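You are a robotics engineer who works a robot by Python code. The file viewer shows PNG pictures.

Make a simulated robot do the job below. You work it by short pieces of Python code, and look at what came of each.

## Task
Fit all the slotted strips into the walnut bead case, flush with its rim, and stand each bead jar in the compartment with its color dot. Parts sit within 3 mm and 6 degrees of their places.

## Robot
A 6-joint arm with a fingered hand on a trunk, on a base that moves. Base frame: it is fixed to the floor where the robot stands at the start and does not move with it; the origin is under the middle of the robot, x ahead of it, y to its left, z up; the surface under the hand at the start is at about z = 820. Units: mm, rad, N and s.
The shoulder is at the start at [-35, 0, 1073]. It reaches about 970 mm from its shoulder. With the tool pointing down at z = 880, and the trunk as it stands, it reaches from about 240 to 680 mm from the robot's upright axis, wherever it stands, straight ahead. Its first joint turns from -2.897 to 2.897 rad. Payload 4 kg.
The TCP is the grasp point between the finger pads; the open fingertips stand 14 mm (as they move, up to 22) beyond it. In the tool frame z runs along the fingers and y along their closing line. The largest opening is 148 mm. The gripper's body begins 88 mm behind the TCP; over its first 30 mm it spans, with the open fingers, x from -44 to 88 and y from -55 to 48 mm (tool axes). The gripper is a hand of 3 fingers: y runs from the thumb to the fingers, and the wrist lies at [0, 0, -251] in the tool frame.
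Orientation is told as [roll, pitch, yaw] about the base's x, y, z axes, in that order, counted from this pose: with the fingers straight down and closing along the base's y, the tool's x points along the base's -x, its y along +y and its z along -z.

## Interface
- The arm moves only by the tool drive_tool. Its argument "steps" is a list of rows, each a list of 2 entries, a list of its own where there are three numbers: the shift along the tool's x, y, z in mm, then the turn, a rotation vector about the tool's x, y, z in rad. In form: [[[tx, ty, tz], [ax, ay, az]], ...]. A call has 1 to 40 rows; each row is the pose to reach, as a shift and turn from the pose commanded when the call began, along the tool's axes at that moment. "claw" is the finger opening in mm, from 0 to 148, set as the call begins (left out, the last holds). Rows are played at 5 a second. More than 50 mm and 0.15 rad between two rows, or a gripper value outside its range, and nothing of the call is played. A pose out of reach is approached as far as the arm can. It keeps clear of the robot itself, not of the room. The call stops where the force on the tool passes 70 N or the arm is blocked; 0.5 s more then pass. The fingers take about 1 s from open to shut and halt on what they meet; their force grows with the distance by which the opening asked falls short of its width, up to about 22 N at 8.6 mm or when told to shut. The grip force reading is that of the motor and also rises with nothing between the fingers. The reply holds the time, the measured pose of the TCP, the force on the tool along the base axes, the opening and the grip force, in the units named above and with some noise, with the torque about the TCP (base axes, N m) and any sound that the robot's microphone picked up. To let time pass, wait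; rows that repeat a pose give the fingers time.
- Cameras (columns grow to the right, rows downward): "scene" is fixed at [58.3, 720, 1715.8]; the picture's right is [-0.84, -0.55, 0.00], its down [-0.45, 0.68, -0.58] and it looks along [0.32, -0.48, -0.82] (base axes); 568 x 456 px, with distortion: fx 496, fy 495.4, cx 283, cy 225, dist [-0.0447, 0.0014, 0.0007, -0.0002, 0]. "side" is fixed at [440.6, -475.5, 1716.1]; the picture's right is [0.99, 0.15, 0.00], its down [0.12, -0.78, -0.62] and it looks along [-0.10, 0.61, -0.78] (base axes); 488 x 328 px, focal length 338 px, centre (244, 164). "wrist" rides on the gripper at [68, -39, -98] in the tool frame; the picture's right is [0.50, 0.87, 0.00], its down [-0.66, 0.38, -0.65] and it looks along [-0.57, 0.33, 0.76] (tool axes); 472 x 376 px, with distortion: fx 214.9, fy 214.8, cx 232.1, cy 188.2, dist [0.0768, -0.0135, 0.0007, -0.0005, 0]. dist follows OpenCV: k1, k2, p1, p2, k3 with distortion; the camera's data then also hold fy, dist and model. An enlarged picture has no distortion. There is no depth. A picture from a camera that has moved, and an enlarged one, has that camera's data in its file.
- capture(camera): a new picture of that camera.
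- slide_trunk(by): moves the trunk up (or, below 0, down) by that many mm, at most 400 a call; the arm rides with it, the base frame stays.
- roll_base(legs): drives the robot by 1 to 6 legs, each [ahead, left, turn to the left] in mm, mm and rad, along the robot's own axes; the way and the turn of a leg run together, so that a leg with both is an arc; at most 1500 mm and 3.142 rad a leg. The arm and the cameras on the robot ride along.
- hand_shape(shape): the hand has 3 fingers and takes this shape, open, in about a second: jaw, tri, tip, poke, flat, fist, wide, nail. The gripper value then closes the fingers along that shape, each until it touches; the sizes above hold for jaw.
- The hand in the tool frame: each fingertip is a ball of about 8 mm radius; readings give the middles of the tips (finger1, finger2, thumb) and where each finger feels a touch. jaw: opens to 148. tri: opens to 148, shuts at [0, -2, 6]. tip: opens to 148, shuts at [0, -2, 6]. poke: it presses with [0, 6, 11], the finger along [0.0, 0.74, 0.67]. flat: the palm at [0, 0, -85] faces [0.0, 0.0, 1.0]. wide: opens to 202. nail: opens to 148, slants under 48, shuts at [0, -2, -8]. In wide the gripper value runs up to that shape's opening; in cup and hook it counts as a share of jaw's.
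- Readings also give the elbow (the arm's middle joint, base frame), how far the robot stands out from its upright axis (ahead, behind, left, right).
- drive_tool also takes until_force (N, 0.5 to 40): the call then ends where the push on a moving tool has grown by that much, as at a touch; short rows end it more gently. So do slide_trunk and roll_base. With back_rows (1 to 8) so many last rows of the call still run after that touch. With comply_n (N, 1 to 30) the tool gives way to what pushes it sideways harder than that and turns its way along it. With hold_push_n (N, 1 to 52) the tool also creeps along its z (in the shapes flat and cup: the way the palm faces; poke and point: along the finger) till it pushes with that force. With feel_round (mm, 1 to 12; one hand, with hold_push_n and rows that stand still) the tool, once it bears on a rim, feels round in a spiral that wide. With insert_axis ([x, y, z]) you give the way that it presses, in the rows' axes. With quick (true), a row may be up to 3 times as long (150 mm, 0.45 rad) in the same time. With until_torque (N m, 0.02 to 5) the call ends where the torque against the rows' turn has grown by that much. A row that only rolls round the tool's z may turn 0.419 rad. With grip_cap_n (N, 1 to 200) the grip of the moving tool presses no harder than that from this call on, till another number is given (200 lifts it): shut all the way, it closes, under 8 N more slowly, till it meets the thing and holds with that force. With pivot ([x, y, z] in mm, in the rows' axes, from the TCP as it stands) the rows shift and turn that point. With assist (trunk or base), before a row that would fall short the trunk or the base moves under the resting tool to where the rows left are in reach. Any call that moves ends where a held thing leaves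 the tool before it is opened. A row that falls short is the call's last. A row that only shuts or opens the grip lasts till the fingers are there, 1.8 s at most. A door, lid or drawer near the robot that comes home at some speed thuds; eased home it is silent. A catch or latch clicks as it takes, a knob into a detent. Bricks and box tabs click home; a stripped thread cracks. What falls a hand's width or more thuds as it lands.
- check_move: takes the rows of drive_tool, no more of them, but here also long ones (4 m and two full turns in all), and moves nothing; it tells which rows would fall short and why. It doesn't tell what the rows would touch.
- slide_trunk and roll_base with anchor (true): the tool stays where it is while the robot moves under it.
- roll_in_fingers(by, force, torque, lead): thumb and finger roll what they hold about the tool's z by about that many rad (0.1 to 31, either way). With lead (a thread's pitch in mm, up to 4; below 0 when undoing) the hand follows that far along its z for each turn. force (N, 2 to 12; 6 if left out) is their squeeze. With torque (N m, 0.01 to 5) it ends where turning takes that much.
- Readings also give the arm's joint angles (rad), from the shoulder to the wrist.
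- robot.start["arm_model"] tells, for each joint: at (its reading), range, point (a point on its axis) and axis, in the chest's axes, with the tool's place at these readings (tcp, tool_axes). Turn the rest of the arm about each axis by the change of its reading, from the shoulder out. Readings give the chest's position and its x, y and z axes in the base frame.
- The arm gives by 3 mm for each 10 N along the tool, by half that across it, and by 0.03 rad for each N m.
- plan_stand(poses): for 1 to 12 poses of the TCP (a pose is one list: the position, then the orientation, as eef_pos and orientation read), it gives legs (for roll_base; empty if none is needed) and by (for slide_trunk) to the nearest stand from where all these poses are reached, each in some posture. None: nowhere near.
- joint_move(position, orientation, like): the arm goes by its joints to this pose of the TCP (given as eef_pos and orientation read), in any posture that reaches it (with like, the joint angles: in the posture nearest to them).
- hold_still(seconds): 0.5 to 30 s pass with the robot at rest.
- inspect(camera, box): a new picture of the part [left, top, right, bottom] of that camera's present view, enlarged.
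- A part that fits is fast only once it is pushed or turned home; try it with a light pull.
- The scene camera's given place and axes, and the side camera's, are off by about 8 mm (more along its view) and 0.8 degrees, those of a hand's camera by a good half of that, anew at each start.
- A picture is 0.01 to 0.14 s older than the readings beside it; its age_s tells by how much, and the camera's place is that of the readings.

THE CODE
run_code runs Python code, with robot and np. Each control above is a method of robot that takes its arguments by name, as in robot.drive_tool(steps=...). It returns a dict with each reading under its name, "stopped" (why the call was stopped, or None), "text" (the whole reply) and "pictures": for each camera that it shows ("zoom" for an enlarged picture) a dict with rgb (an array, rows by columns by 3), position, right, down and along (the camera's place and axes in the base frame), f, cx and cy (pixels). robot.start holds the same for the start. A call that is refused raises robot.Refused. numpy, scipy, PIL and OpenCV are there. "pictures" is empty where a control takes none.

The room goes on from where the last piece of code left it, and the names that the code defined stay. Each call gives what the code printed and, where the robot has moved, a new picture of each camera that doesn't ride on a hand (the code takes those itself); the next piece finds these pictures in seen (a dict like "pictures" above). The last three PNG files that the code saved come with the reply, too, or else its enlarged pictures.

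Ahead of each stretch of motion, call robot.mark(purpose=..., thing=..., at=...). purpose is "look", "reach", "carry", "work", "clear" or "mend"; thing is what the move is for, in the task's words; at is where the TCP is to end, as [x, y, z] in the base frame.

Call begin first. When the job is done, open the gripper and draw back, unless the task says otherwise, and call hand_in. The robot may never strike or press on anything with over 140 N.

Request:
begin()

```text
The code runs in /workdir/runs/start0.
t: 0.0
eef_pos: [347.2, 281.0, 1080.1]
orientation: [0.001, -0.001, -0.003]
force: [0.7, -0.5, -0.1]
wrist_torque: [0.04, 0.0, 0.01]
grip_width: 148.0
gripper_force: 0.1
shape: jaw
fingertips: [[70.9, 40.7, 5.7], [-71.1, 41.2, 5.7], [0.1, -82.5, 6.0]]
joint angles: [-0.702, 0.145, 0.0, 1.669, -0.117, 1.201, -0.834]
elbow: [97.2, 60.1, 1422.2]
trunk travel left (down, up): [-225.0, 92.0]
robot x, y, heading: [-2.5, 2.7, -0.004]
stands out: [430.0, 302.0, 340.0, 260.0]
chest position: [-62.7, 0.2, 1077.4]
chest axes: [[0.9857, 0.0, -0.1686], [0.0, 1.0, 0.0], [0.1686, 0.0, 0.9857]]
at 0 s; pictures: scene, side
```

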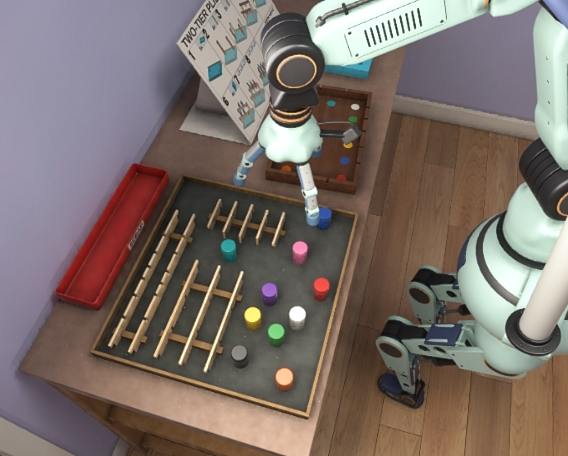

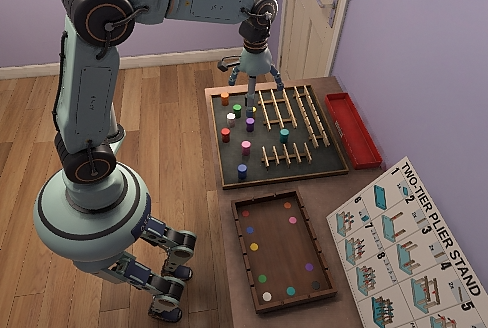

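```python
print(robot.start.keys())
print(robot.start['text'] if 'text' in robot.start else '')
print(robot.start['arm_model'])
for k,p in robot.start['pictures'].items():
    print(k,{a:b for a,b in p.items() if a!='rgb'})
from PIL import Image
def save(p,name,scale=1):
    im=Image.fromarray(np.asarray(p['rgb']).astype(np.uint8))
    if scale!=1: im=im.resize((int(im.width*scale),int(im.height*scale)),Image.LANCZOS)
    im.save(name)
r=robot.inspect(camera='side',box=[215,175,355,325])
z1=r['pictures']['zoom'];print({a:b for a,b in z1.items() if a!='rgb'},z1['rgb'].shape)
save(z1,'a.png')
r=robot.inspect(camera='scene',box=[80,170,370,425])
z2=r['pictures']['zoom'];print({a:b for a,b in z2.items() if a!='rgb'},z2['rgb'].shape)
save(z2,'b.png')
r=robot.capture(camera='wrist')
w0=r['pictures']['wrist'];print({a:b for a,b in w0.items() if a!='rgb'})
save(w0,'c.png',2)
```

```text
dict_keys(['stopped', 'text', 't', 'eef_pos', 'orientation', 'force', 'wrist_torque', 'grip_width', 'gripper_force', 'shape', 'fingertips', 'joint angles', 'elbow', 'trunk travel left (down, up)', 'robot x, y, heading', 'stands out', 'chest position', 'chest axes', 'pictures', 'arm_model'])
t: 0.0
eef_pos: [347.2, 281.0, 1080.1]
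orientation: [0.001, -0.001, -0.003]
force: [0.7, -0.5, -0.1]
wrist_torque: [0.04, 0.0, 0.01]
grip_width: 148.0
gripper_force: 0.1
shape: jaw
fingertips: [[70.9, 40.7, 5.7], [-71.1, 41.2, 5.7], [0.1, -82.5, 6.0]]
joint angles: [-0.702, 0.145, 0.0, 1.669, -0.117, 1.201, -0.834]
elbow: [97.2, 60.1, 1422.2]
trunk travel left (down, up): [-225.0, 92.0]
robot x, y, heading: [-2.5, 2.7, -0.004]
stands out: [430.0, 302.0, 340.0, 260.0]
chest position: [-62.7, 0.2, 1077.4]
chest axes: [[0.9857, 0.0, -0.1686], [0.0, 1.0, 0.0], [0.1686, 0.0, 0.9857]]
{'at': [-0.70145, 0.14556, 0.0, 1.66819, -0.11729, 1.19991, -0.83374], 'range': [[-2.86234, 2.86234], [-1.46608, 2.05949], [0.0, 0.0], [0.03491, 2.56563], [-2.86234, 2.86234], [-2.00713, 2.00713], [-3.00197, 3.00197]], 'point': [[30.0, 0.0, -167.5], [30.0, 0.0, 0.0], [42.4, 10.5, 111.1], [100.2, 59.3, 364.9], [189.2, 134.5, 375.2], [363.5, 281.7, 318.7], [375.3, 281.7, 249.7]], 'axis': [[0.0, 0.0, -1.0], [-0.6453, 0.7639, 0.0], [0.0, 0.0, 0.0], [-0.6453, 0.7639, 0.0], [0.7415, 0.6264, -0.2406], [-0.6624, 0.7405, -0.1135], [0.1689, 0.0, -0.9856]], 'slides': [False, False, False, False, False, False, False], 'tcp': [405.8, 281.7, 71.6], 'tool_axes': [[-0.9856, 0.0001, -0.1689], [0.0001, 1.0, 0.0], [0.1689, 0.0, -0.9856]]}
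scene {'position': array([  58.3,  720. , 1715.8]), 'right': array([-0.8361, -0.5485,  0.    ]), 'down': array([-0.4483,  0.6834, -0.5761]), 'along': array([ 0.316 , -0.4817, -0.8174]), 'f': 496.0, 'cx': 283.0, 'cy': 225.0, 'fy': 495.4, 'dist': array([-0.0447,  0.0014,  0.0007, -0.0002,  0.    ]), 'model': 'radial', 'age_s': 0.044}
wrist {'position': array([ 281. ,  242.9, 1178.1]), 'right': array([-5.002e-01,  8.660e-01, -2.000e-04]), 'down': array([0.6557, 0.3789, 0.653 ]), 'along': array([ 0.5656,  0.3265, -0.7573]), 'f': 214.9, 'cx': 232.1, 'cy': 188.2, 'fy': 214.8, 'dist': array([ 0.0768, -0.0135,  0.0007, -0.0005,  0.    ]), 'model': 'radial', 'age_s': 0.043}
side {'position': array([ 440.6, -475.5, 1716.1]), 'right': array([0.988 , 0.1542, 0.    ]), 'down': array([ 0.121 , -0.7754, -0.6198]), 'along': array([-0.0956,  0.6124, -0.7847]), 'f': 338.4, 'cx': 244.0, 'cy': 164.0, 'age_s': 0.035}
{'position': array([ 440.6, -475.5, 1716.1]), 'right': array([0.988 , 0.1542, 0.    ]), 'down': array([ 0.121 , -0.7754, -0.6198]), 'along': array([-0.0956,  0.6124, -0.7847]), 'f': 740.1, 'cx': 154.3, 'cy': -24.1, 'age_s': 0.035} (328, 488, 3)
{'position': array([  58.3,  720. , 1715.8]), 'right': array([-0.8361, -0.5485,  0.    ]), 'down': array([-0.4483,  0.6834, -0.5761]), 'along': array([ 0.316 , -0.4817, -0.8174]), 'f': 869.0, 'cx': 387.4, 'cy': 97.3, 'age_s': 0.044} (453, 568, 3)
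{'position': array([ 281. ,  242.9, 1178.1]), 'right': array([-5.002e-01,  8.660e-01, -2.000e-04]), 'down': array([0.6557, 0.3789, 0.653 ]), 'along': array([ 0.5656,  0.3265, -0.7573]), 'f': 214.9, 'cx': 232.1, 'cy': 188.2, 'fy': 214.8, 'dist': array([ 0.0768, -0.0135,  0.0007, -0.0005,  0.    ]), 'model': 'radial', 'age_s': 0.043}
at 0 s; pictures: a.png, b.png, c.png
```

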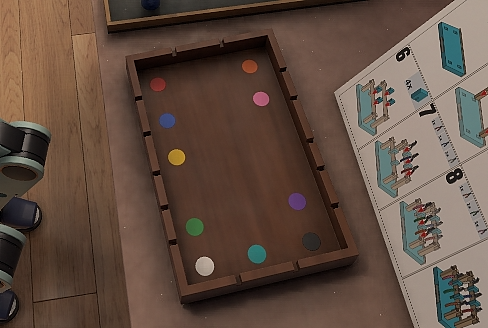

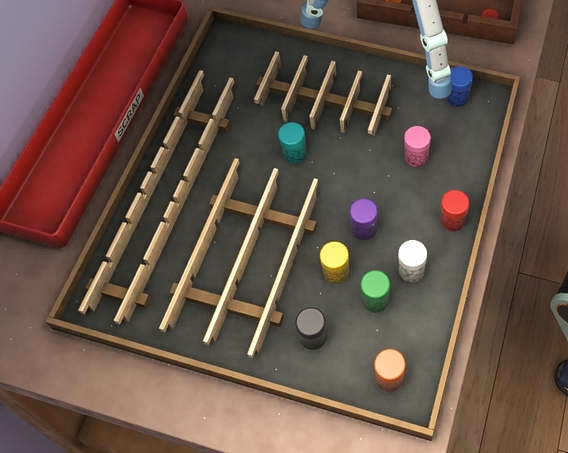

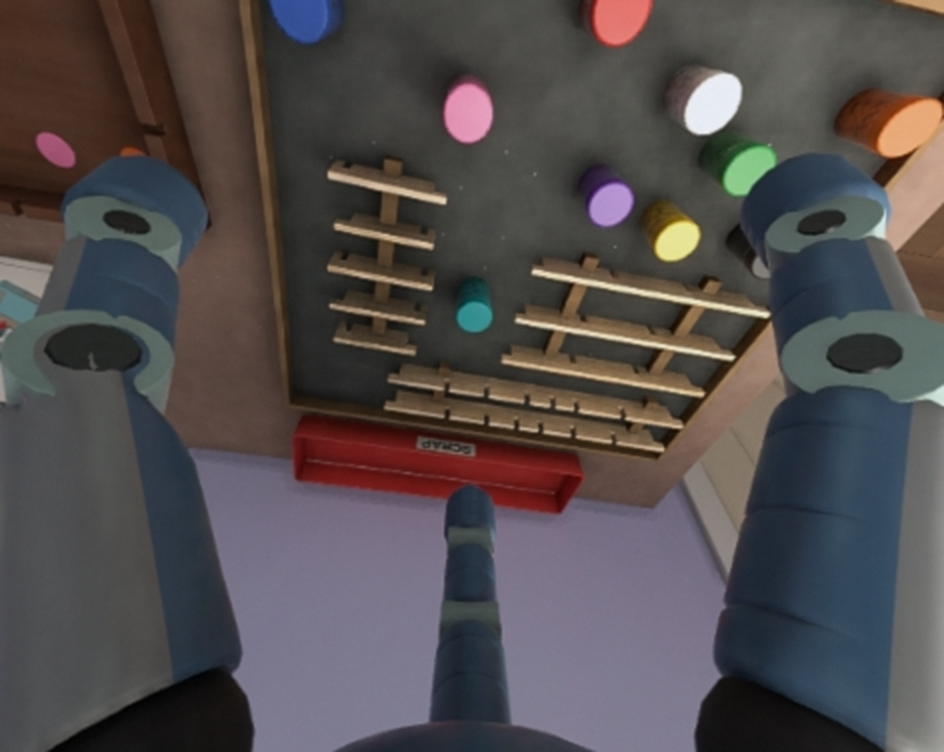

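```python
def insp(cam,box,name=None,scale=2):
    r=robot.inspect(camera=cam,box=box)
    z=r['pictures']['zoom']
    if name: save(z,name,scale)
    return z
zs1=insp('scene',[195,185,295,265],'a.png')
zs2=insp('scene',[140,250,280,380],'b.png')
zs3=insp('scene',[90,200,230,360],'c.png')
```

```text
at 0 s; pictures: a.png, b.png, c.png
```

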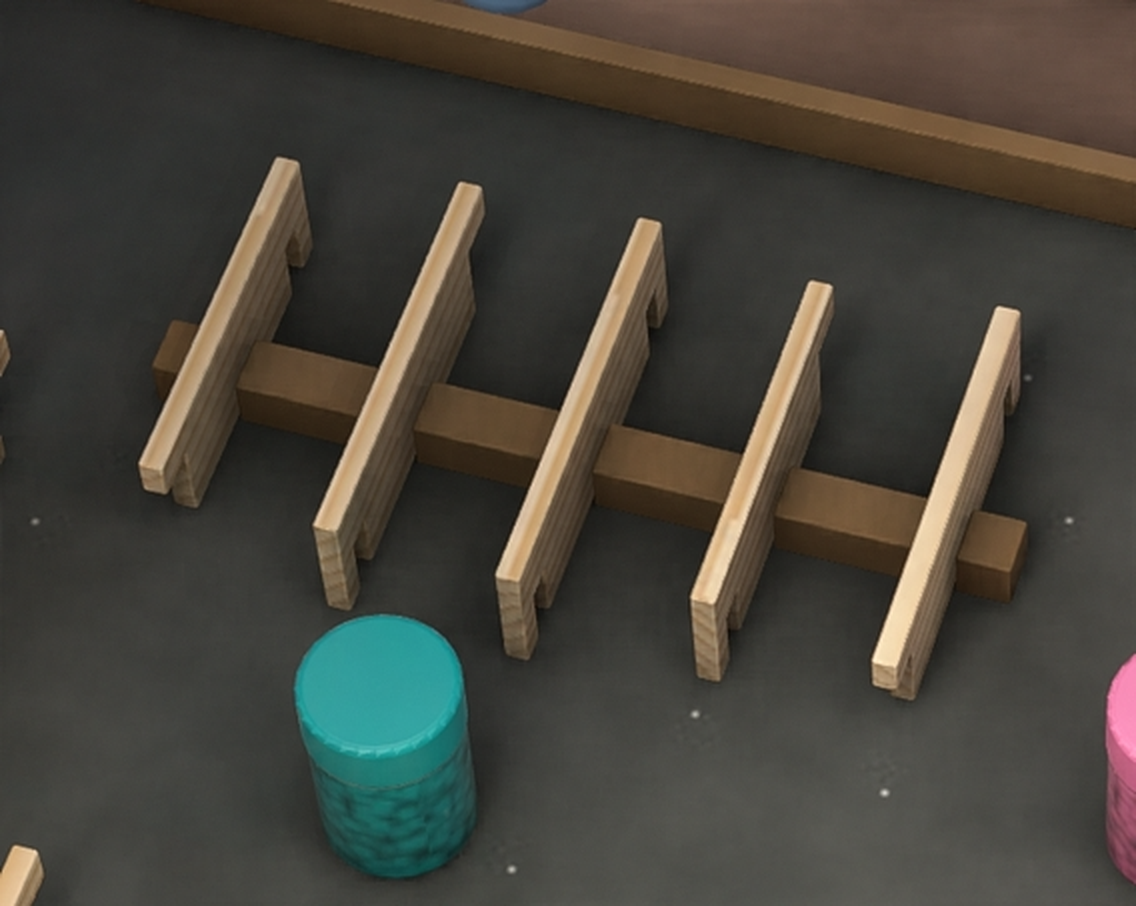

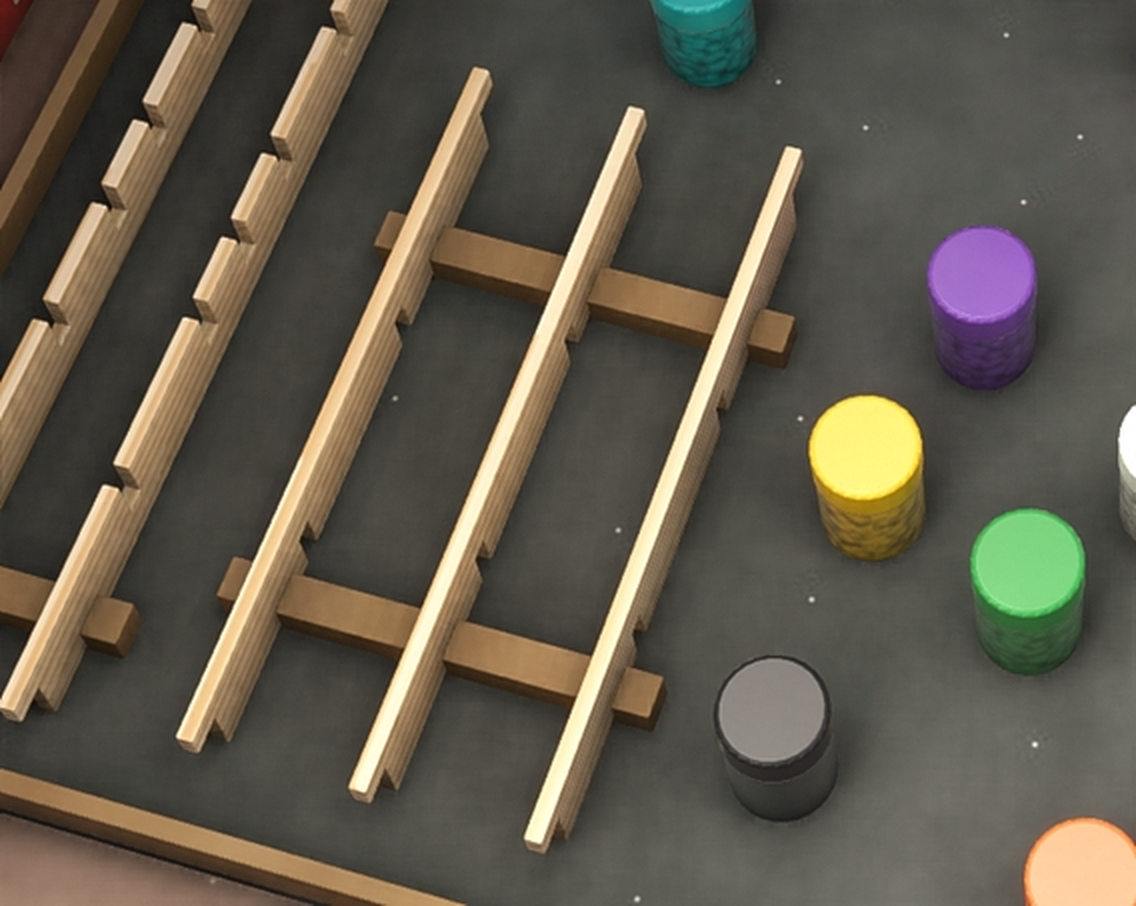

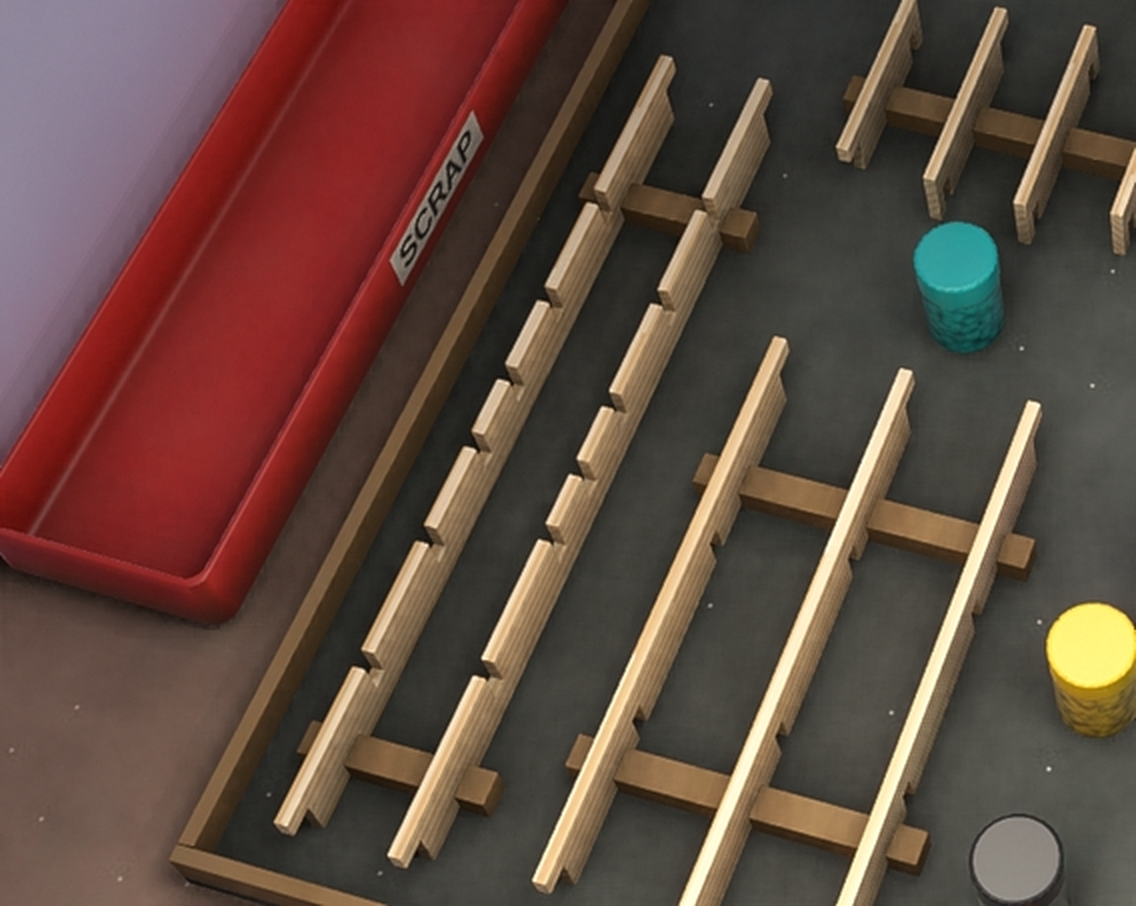

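```python
zd1=insp('side',[225,185,335,260],'a.png')
zd2=insp('side',[235,245,345,320],'b.png')
zd3=insp('side',[245,80,345,170],'c.png')
```

```text
at 0 s; pictures: a.png, b.png, c.png
```

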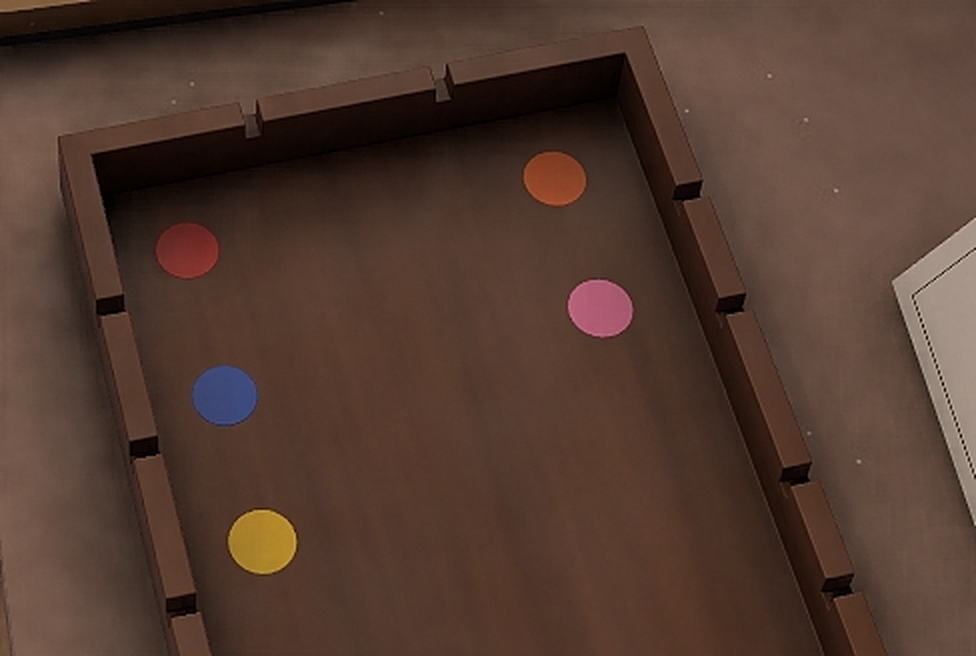

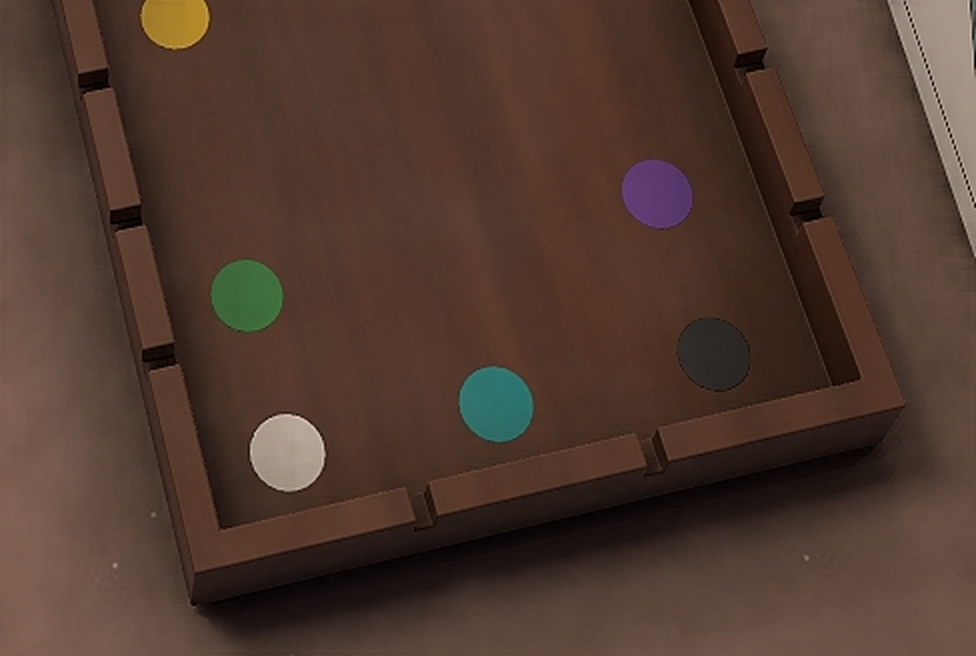

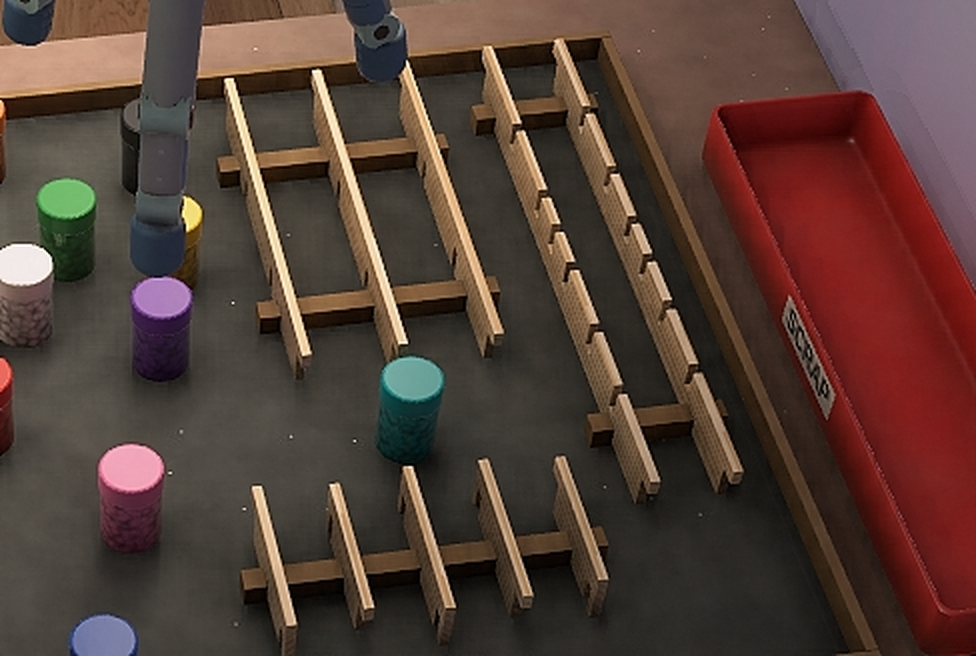

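```python
import cv2, pickle, json
from scipy.spatial.transform import Rotation as Rot
from scipy.optimize import least_squares
np.set_printoptions(precision=2,suppress=True,linewidth=160)
zw1=insp('wrist',[150,65,250,190],'a.png')
zw2=insp('wrist',[185,165,345,245],'b.png')
zw3=insp('wrist',[240,115,395,215],'c.png')
for z in (zw1,zw2,zw3): print({a:b for a,b in z.items() if a!='rgb'},z['rgb'].shape)
```

```text
{'position': array([ 281. ,  242.9, 1178.1]), 'right': array([-0.5 ,  0.87, -0.  ]), 'down': array([0.66, 0.38, 0.65]), 'along': array([ 0.57,  0.33, -0.76]), 'f': 661.0, 'cx': 333.2, 'cy': 370.8, 'age_s': 0.043} (376, 472, 3)
{'position': array([ 281. ,  242.9, 1178.1]), 'right': array([-0.5 ,  0.87, -0.  ]), 'down': array([0.66, 0.38, 0.65]), 'along': array([ 0.57,  0.33, -0.76]), 'f': 643.4, 'cx': 140.2, 'cy': 138.3, 'age_s': 0.043} (376, 472, 3)
{'position': array([ 281. ,  242.9, 1178.1]), 'right': array([-0.5 ,  0.87, -0.  ]), 'down': array([0.66, 0.38, 0.65]), 'along': array([ 0.57,  0.33, -0.76]), 'f': 679.5, 'cx': -24.8, 'cy': 260.6, 'age_s': 0.043} (376, 472, 3)
at 0 s; pictures: a.png, b.png, c.png
```

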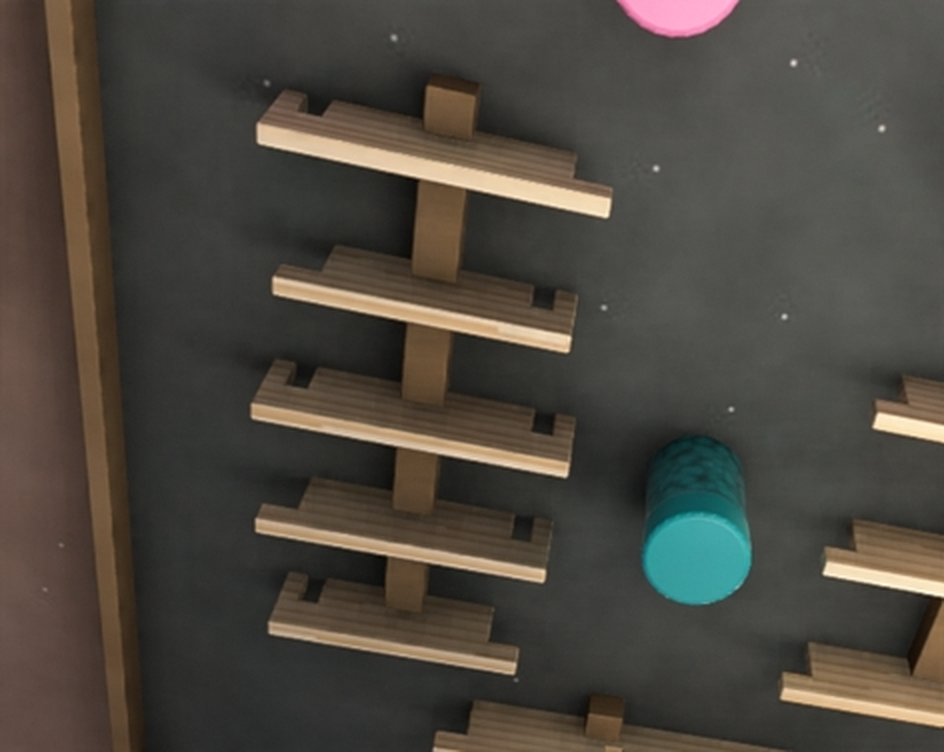

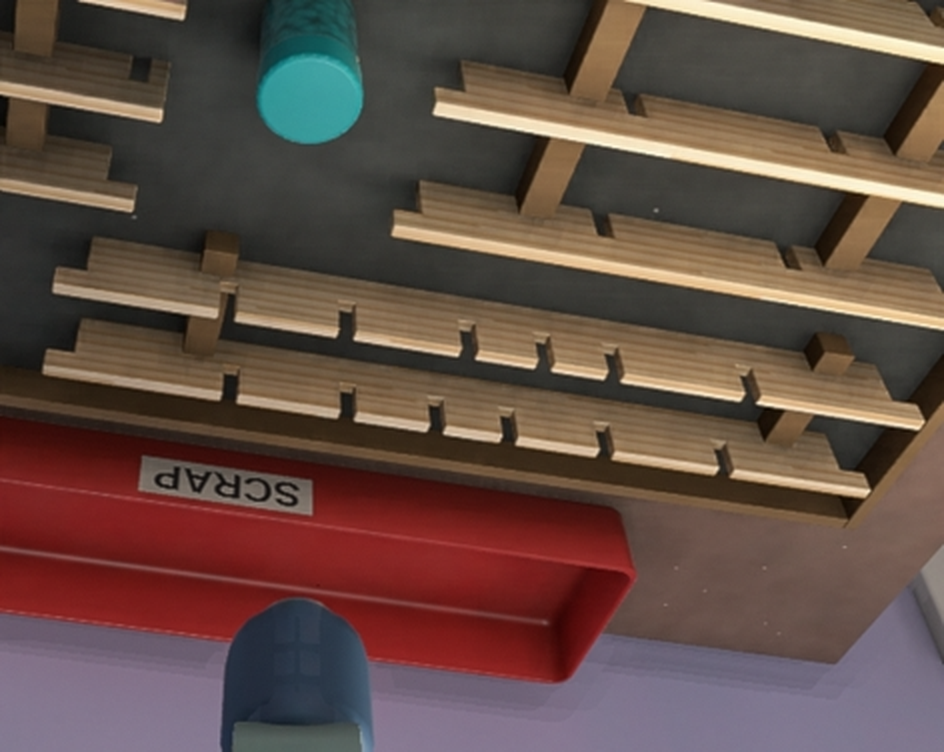

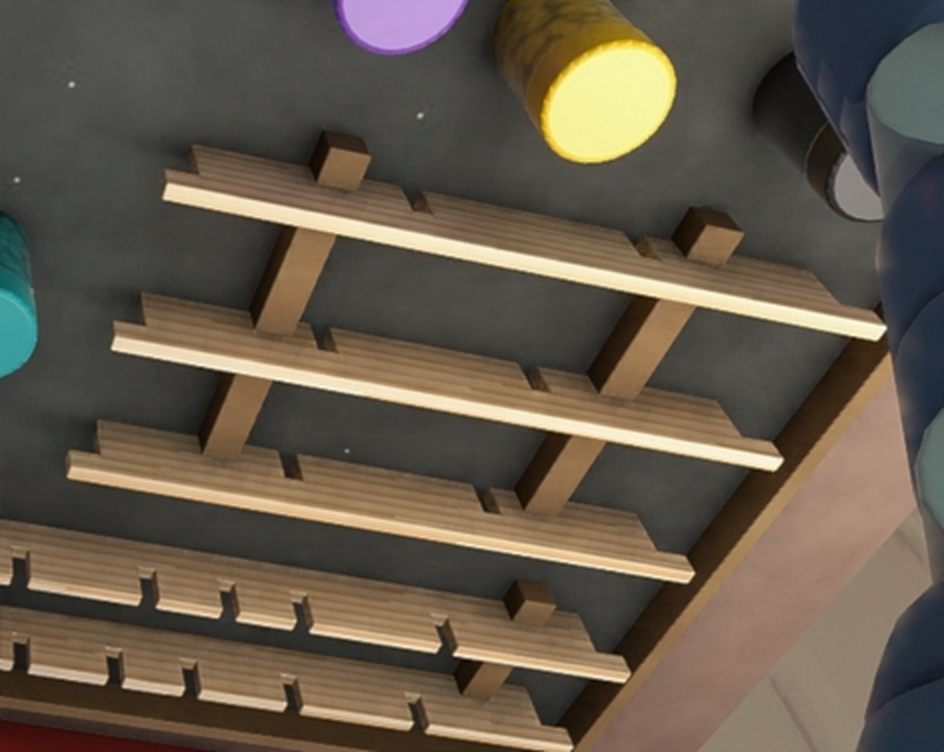

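```python
class Cam:
    def __init__(s,pos,R,f,cx,cy,img=None,name=''):
        s.pos=np.array(pos,float); s.R=np.array(R,float); s.f=f; s.cx=cx; s.cy=cy; s.img=img; s.name=name
    def proj(s,P):
        P=np.asarray(P,float); q=(P-s.pos)@s.R.T
        return np.stack([s.cx+s.f*q[...,0]/q[...,2], s.cy+s.f*q[...,1]/q[...,2]],-1)
    def ray(s,uv):
        uv=np.asarray(uv,float)
        d=np.stack([(uv[...,0]-s.cx)/s.f,(uv[...,1]-s.cy)/s.f,np.ones(uv.shape[:-1])],-1)@s.R
        return d
    def onz(s,uv,z):
        d=s.ray(uv); t=(z-s.pos[2])/d[...,2]
        return s.pos+d*t[...,None]
def ortho(R):
    u,_,vt=np.linalg.svd(R); return u@vt
def camof(p,name=''):
    return Cam(p['position'],ortho(np.array([p['right'],p['down'],p['along']])),p['f'],p['cx'],p['cy'],np.asarray(p['rgb']),name)
SZ={'scene':(568,456,496.),'side':(488,328,338.4),'wrist':(472,376,214.9)}
def mosaic(cam,box,k=6.0):
    W,H,f0=SZ[cam]
    tw,th=W/k,H/k
    nx=max(1,int(np.ceil((box[2]-box[0]-tw)/(tw*0.85)))+1); ny=max(1,int(np.ceil((box[3]-box[1]-th)/(th*0.85)))+1)
    xs=np.linspace(box[0],max(box[0],box[2]-tw),nx); ys=np.linspace(box[1],max(box[1],box[3]-th),ny)
    T=[]
    for y in ys:
        for x in xs:
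            b=[int(round(x)),int(round(y)),min(W,int(round(x+tw))),min(H,int(round(y+th)))]
            T.append(robot.inspect(camera=cam,box=b)['pictures']['zoom'])
    F=f0*k
    lo=np.min([[-t['cx']/t['f'],-t['cy']/t['f']] for t in T],0); hi=np.max([[(t['rgb'].shape[1]-t['cx'])/t['f'],(t['rgb'].shape[0]-t['cy'])/t['f']] for t in T],0)
    cx,cy=np.round(-lo*F); w,h=np.ceil((hi-lo)*F).astype(int)
    acc=np.zeros((h,w,3),np.float32); wt=np.zeros((h,w),np.float32)
    for t in T:
        s=F/t['f']; M=np.array([[s,0,cx-s*t['cx']],[0,s,cy-s*t['cy']]])
        hh,ww=t['rgb'].shape[:2]
        m=np.minimum.outer(np.minimum(np.arange(hh),np.arange(hh)[::-1]),np.minimum(np.arange(ww),np.arange(ww)[::-1])).astype(np.float32)
        m=np.clip(m-1,0,30)
        a=cv2.warpAffine(t['rgb'].astype(np.float32),M,(w,h),flags=cv2.INTER_CUBIC); mm=cv2.warpAffine(m,M,(w,h))
        acc+=a*mm[...,None]; wt+=mm
    img=np.clip(acc/np.maximum(wt,1e-6)[...,None],0,255).astype(np.uint8)
    c=camof(T[0],cam); c.f=F;c.cx=cx;c.cy=cy;c.img=img
    c.tiles=len(T)
    return c
import time
t0=time.time()
mS=mosaic('scene',[85,75,385,425]); print(mS.img.shape,mS.tiles,time.time()-t0)
mD=mosaic('side',[195,75,365,322]); print(mD.img.shape,mD.tiles,time.time()-t0)
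mW=mosaic('wrist',[0,0,472,260],k=4); print(mW.img.shape,mW.tiles,time.time()-t0)
Image.fromarray(mS.img).save('a.png');Image.fromarray(mD.img).save('b.png');Image.fromarray(mW.img).save('c.png')
```

```text
(2131, 1829, 3) 24 17.48711657524109
(1483, 1025, 3) 18 25.502153158187866
(1009, 1796, 3) 20 36.360193967819214
at 0 s; pictures: b.png, c.png
```

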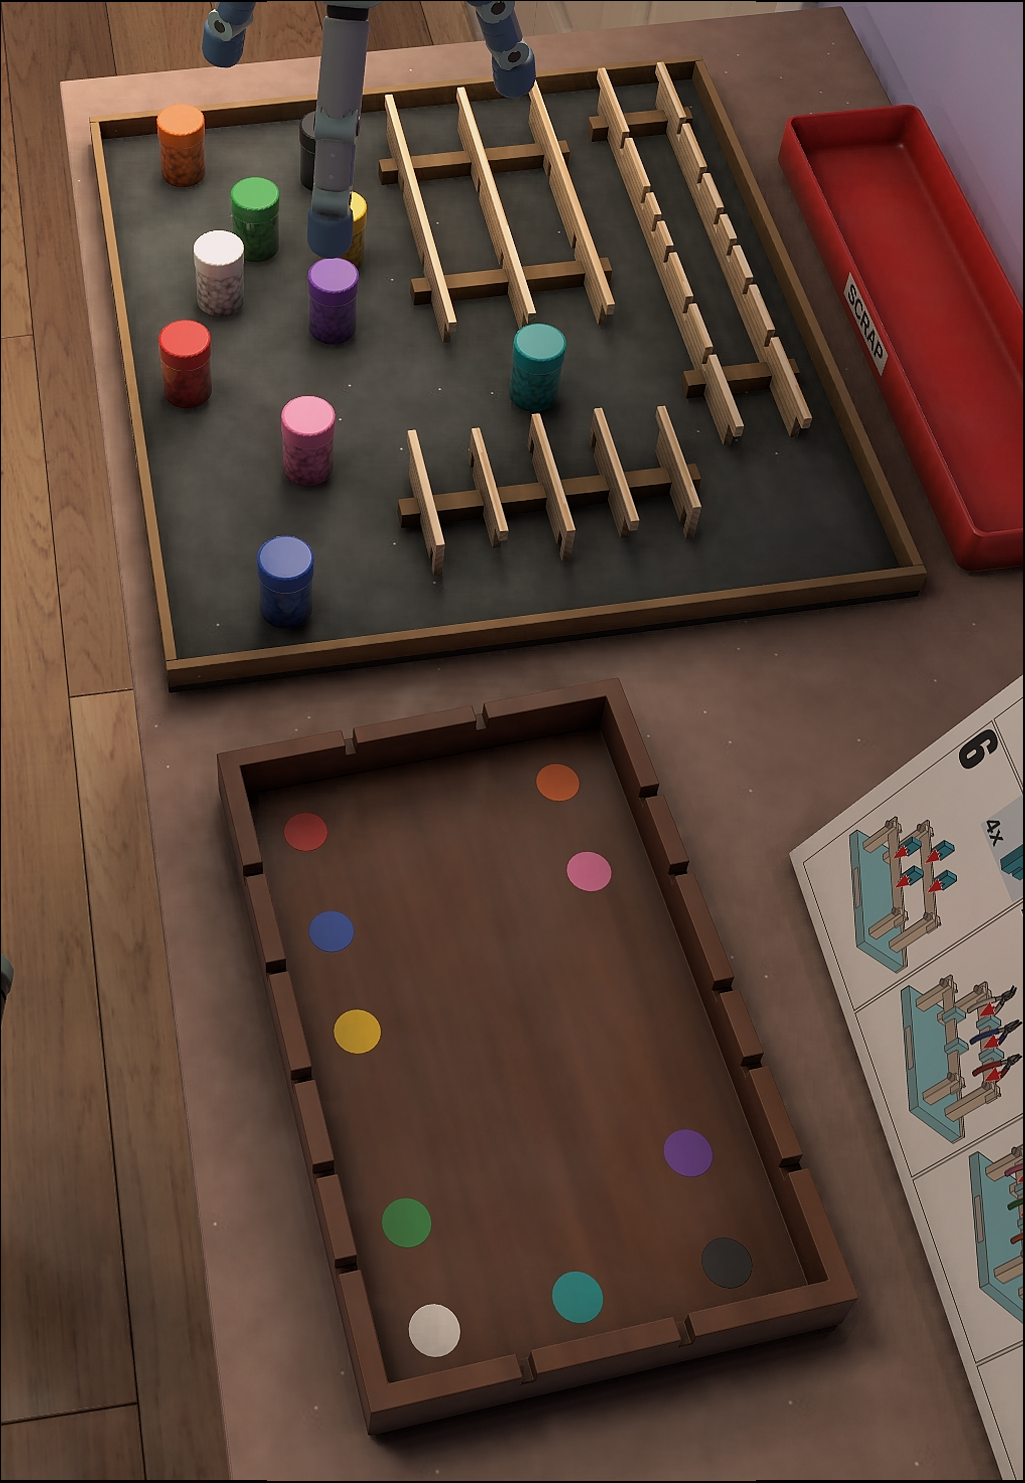

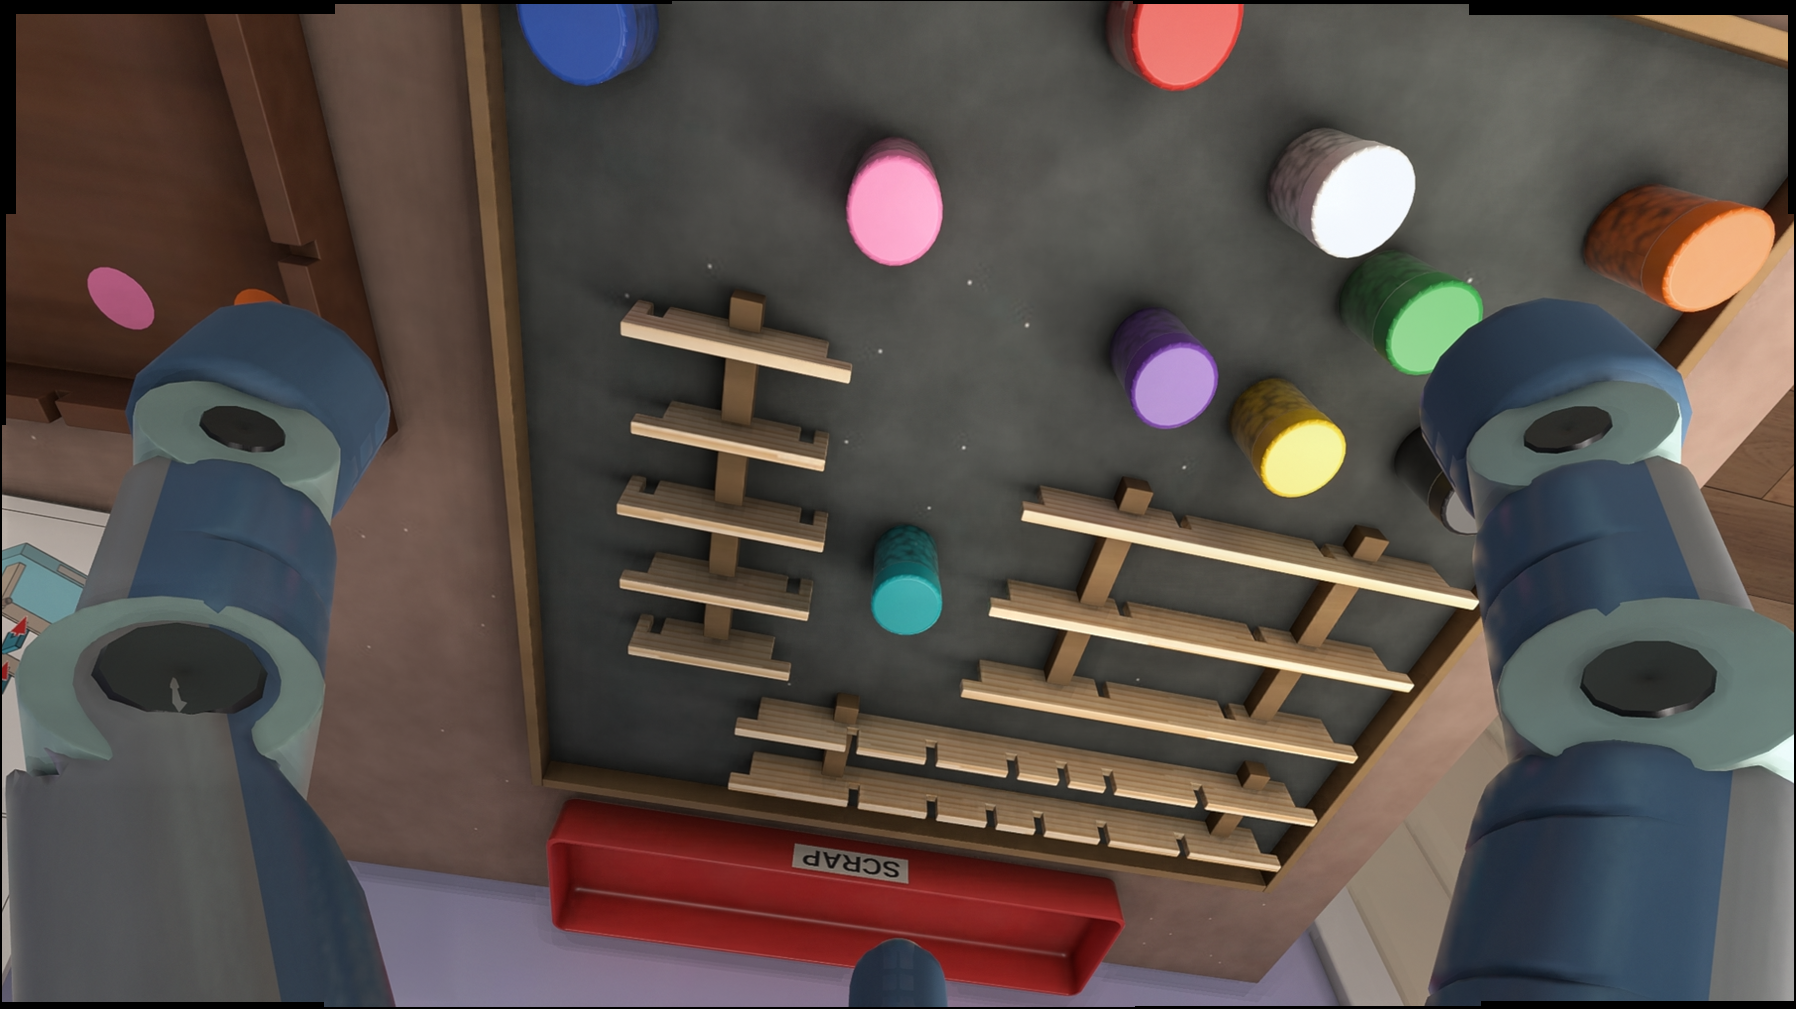

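```python
import os
print(os.getcwd())
Image.fromarray(mS.img[550:1400,:]).save('a.png')
Image.fromarray(mS.img[1150:2131,:1700]).save('b.png')
Image.fromarray(mS.img[0:800,900:]).save('c.png')
```

```text
/workdir/runs/start0
at 0 s; pictures: a.png, b.png, c.png
```

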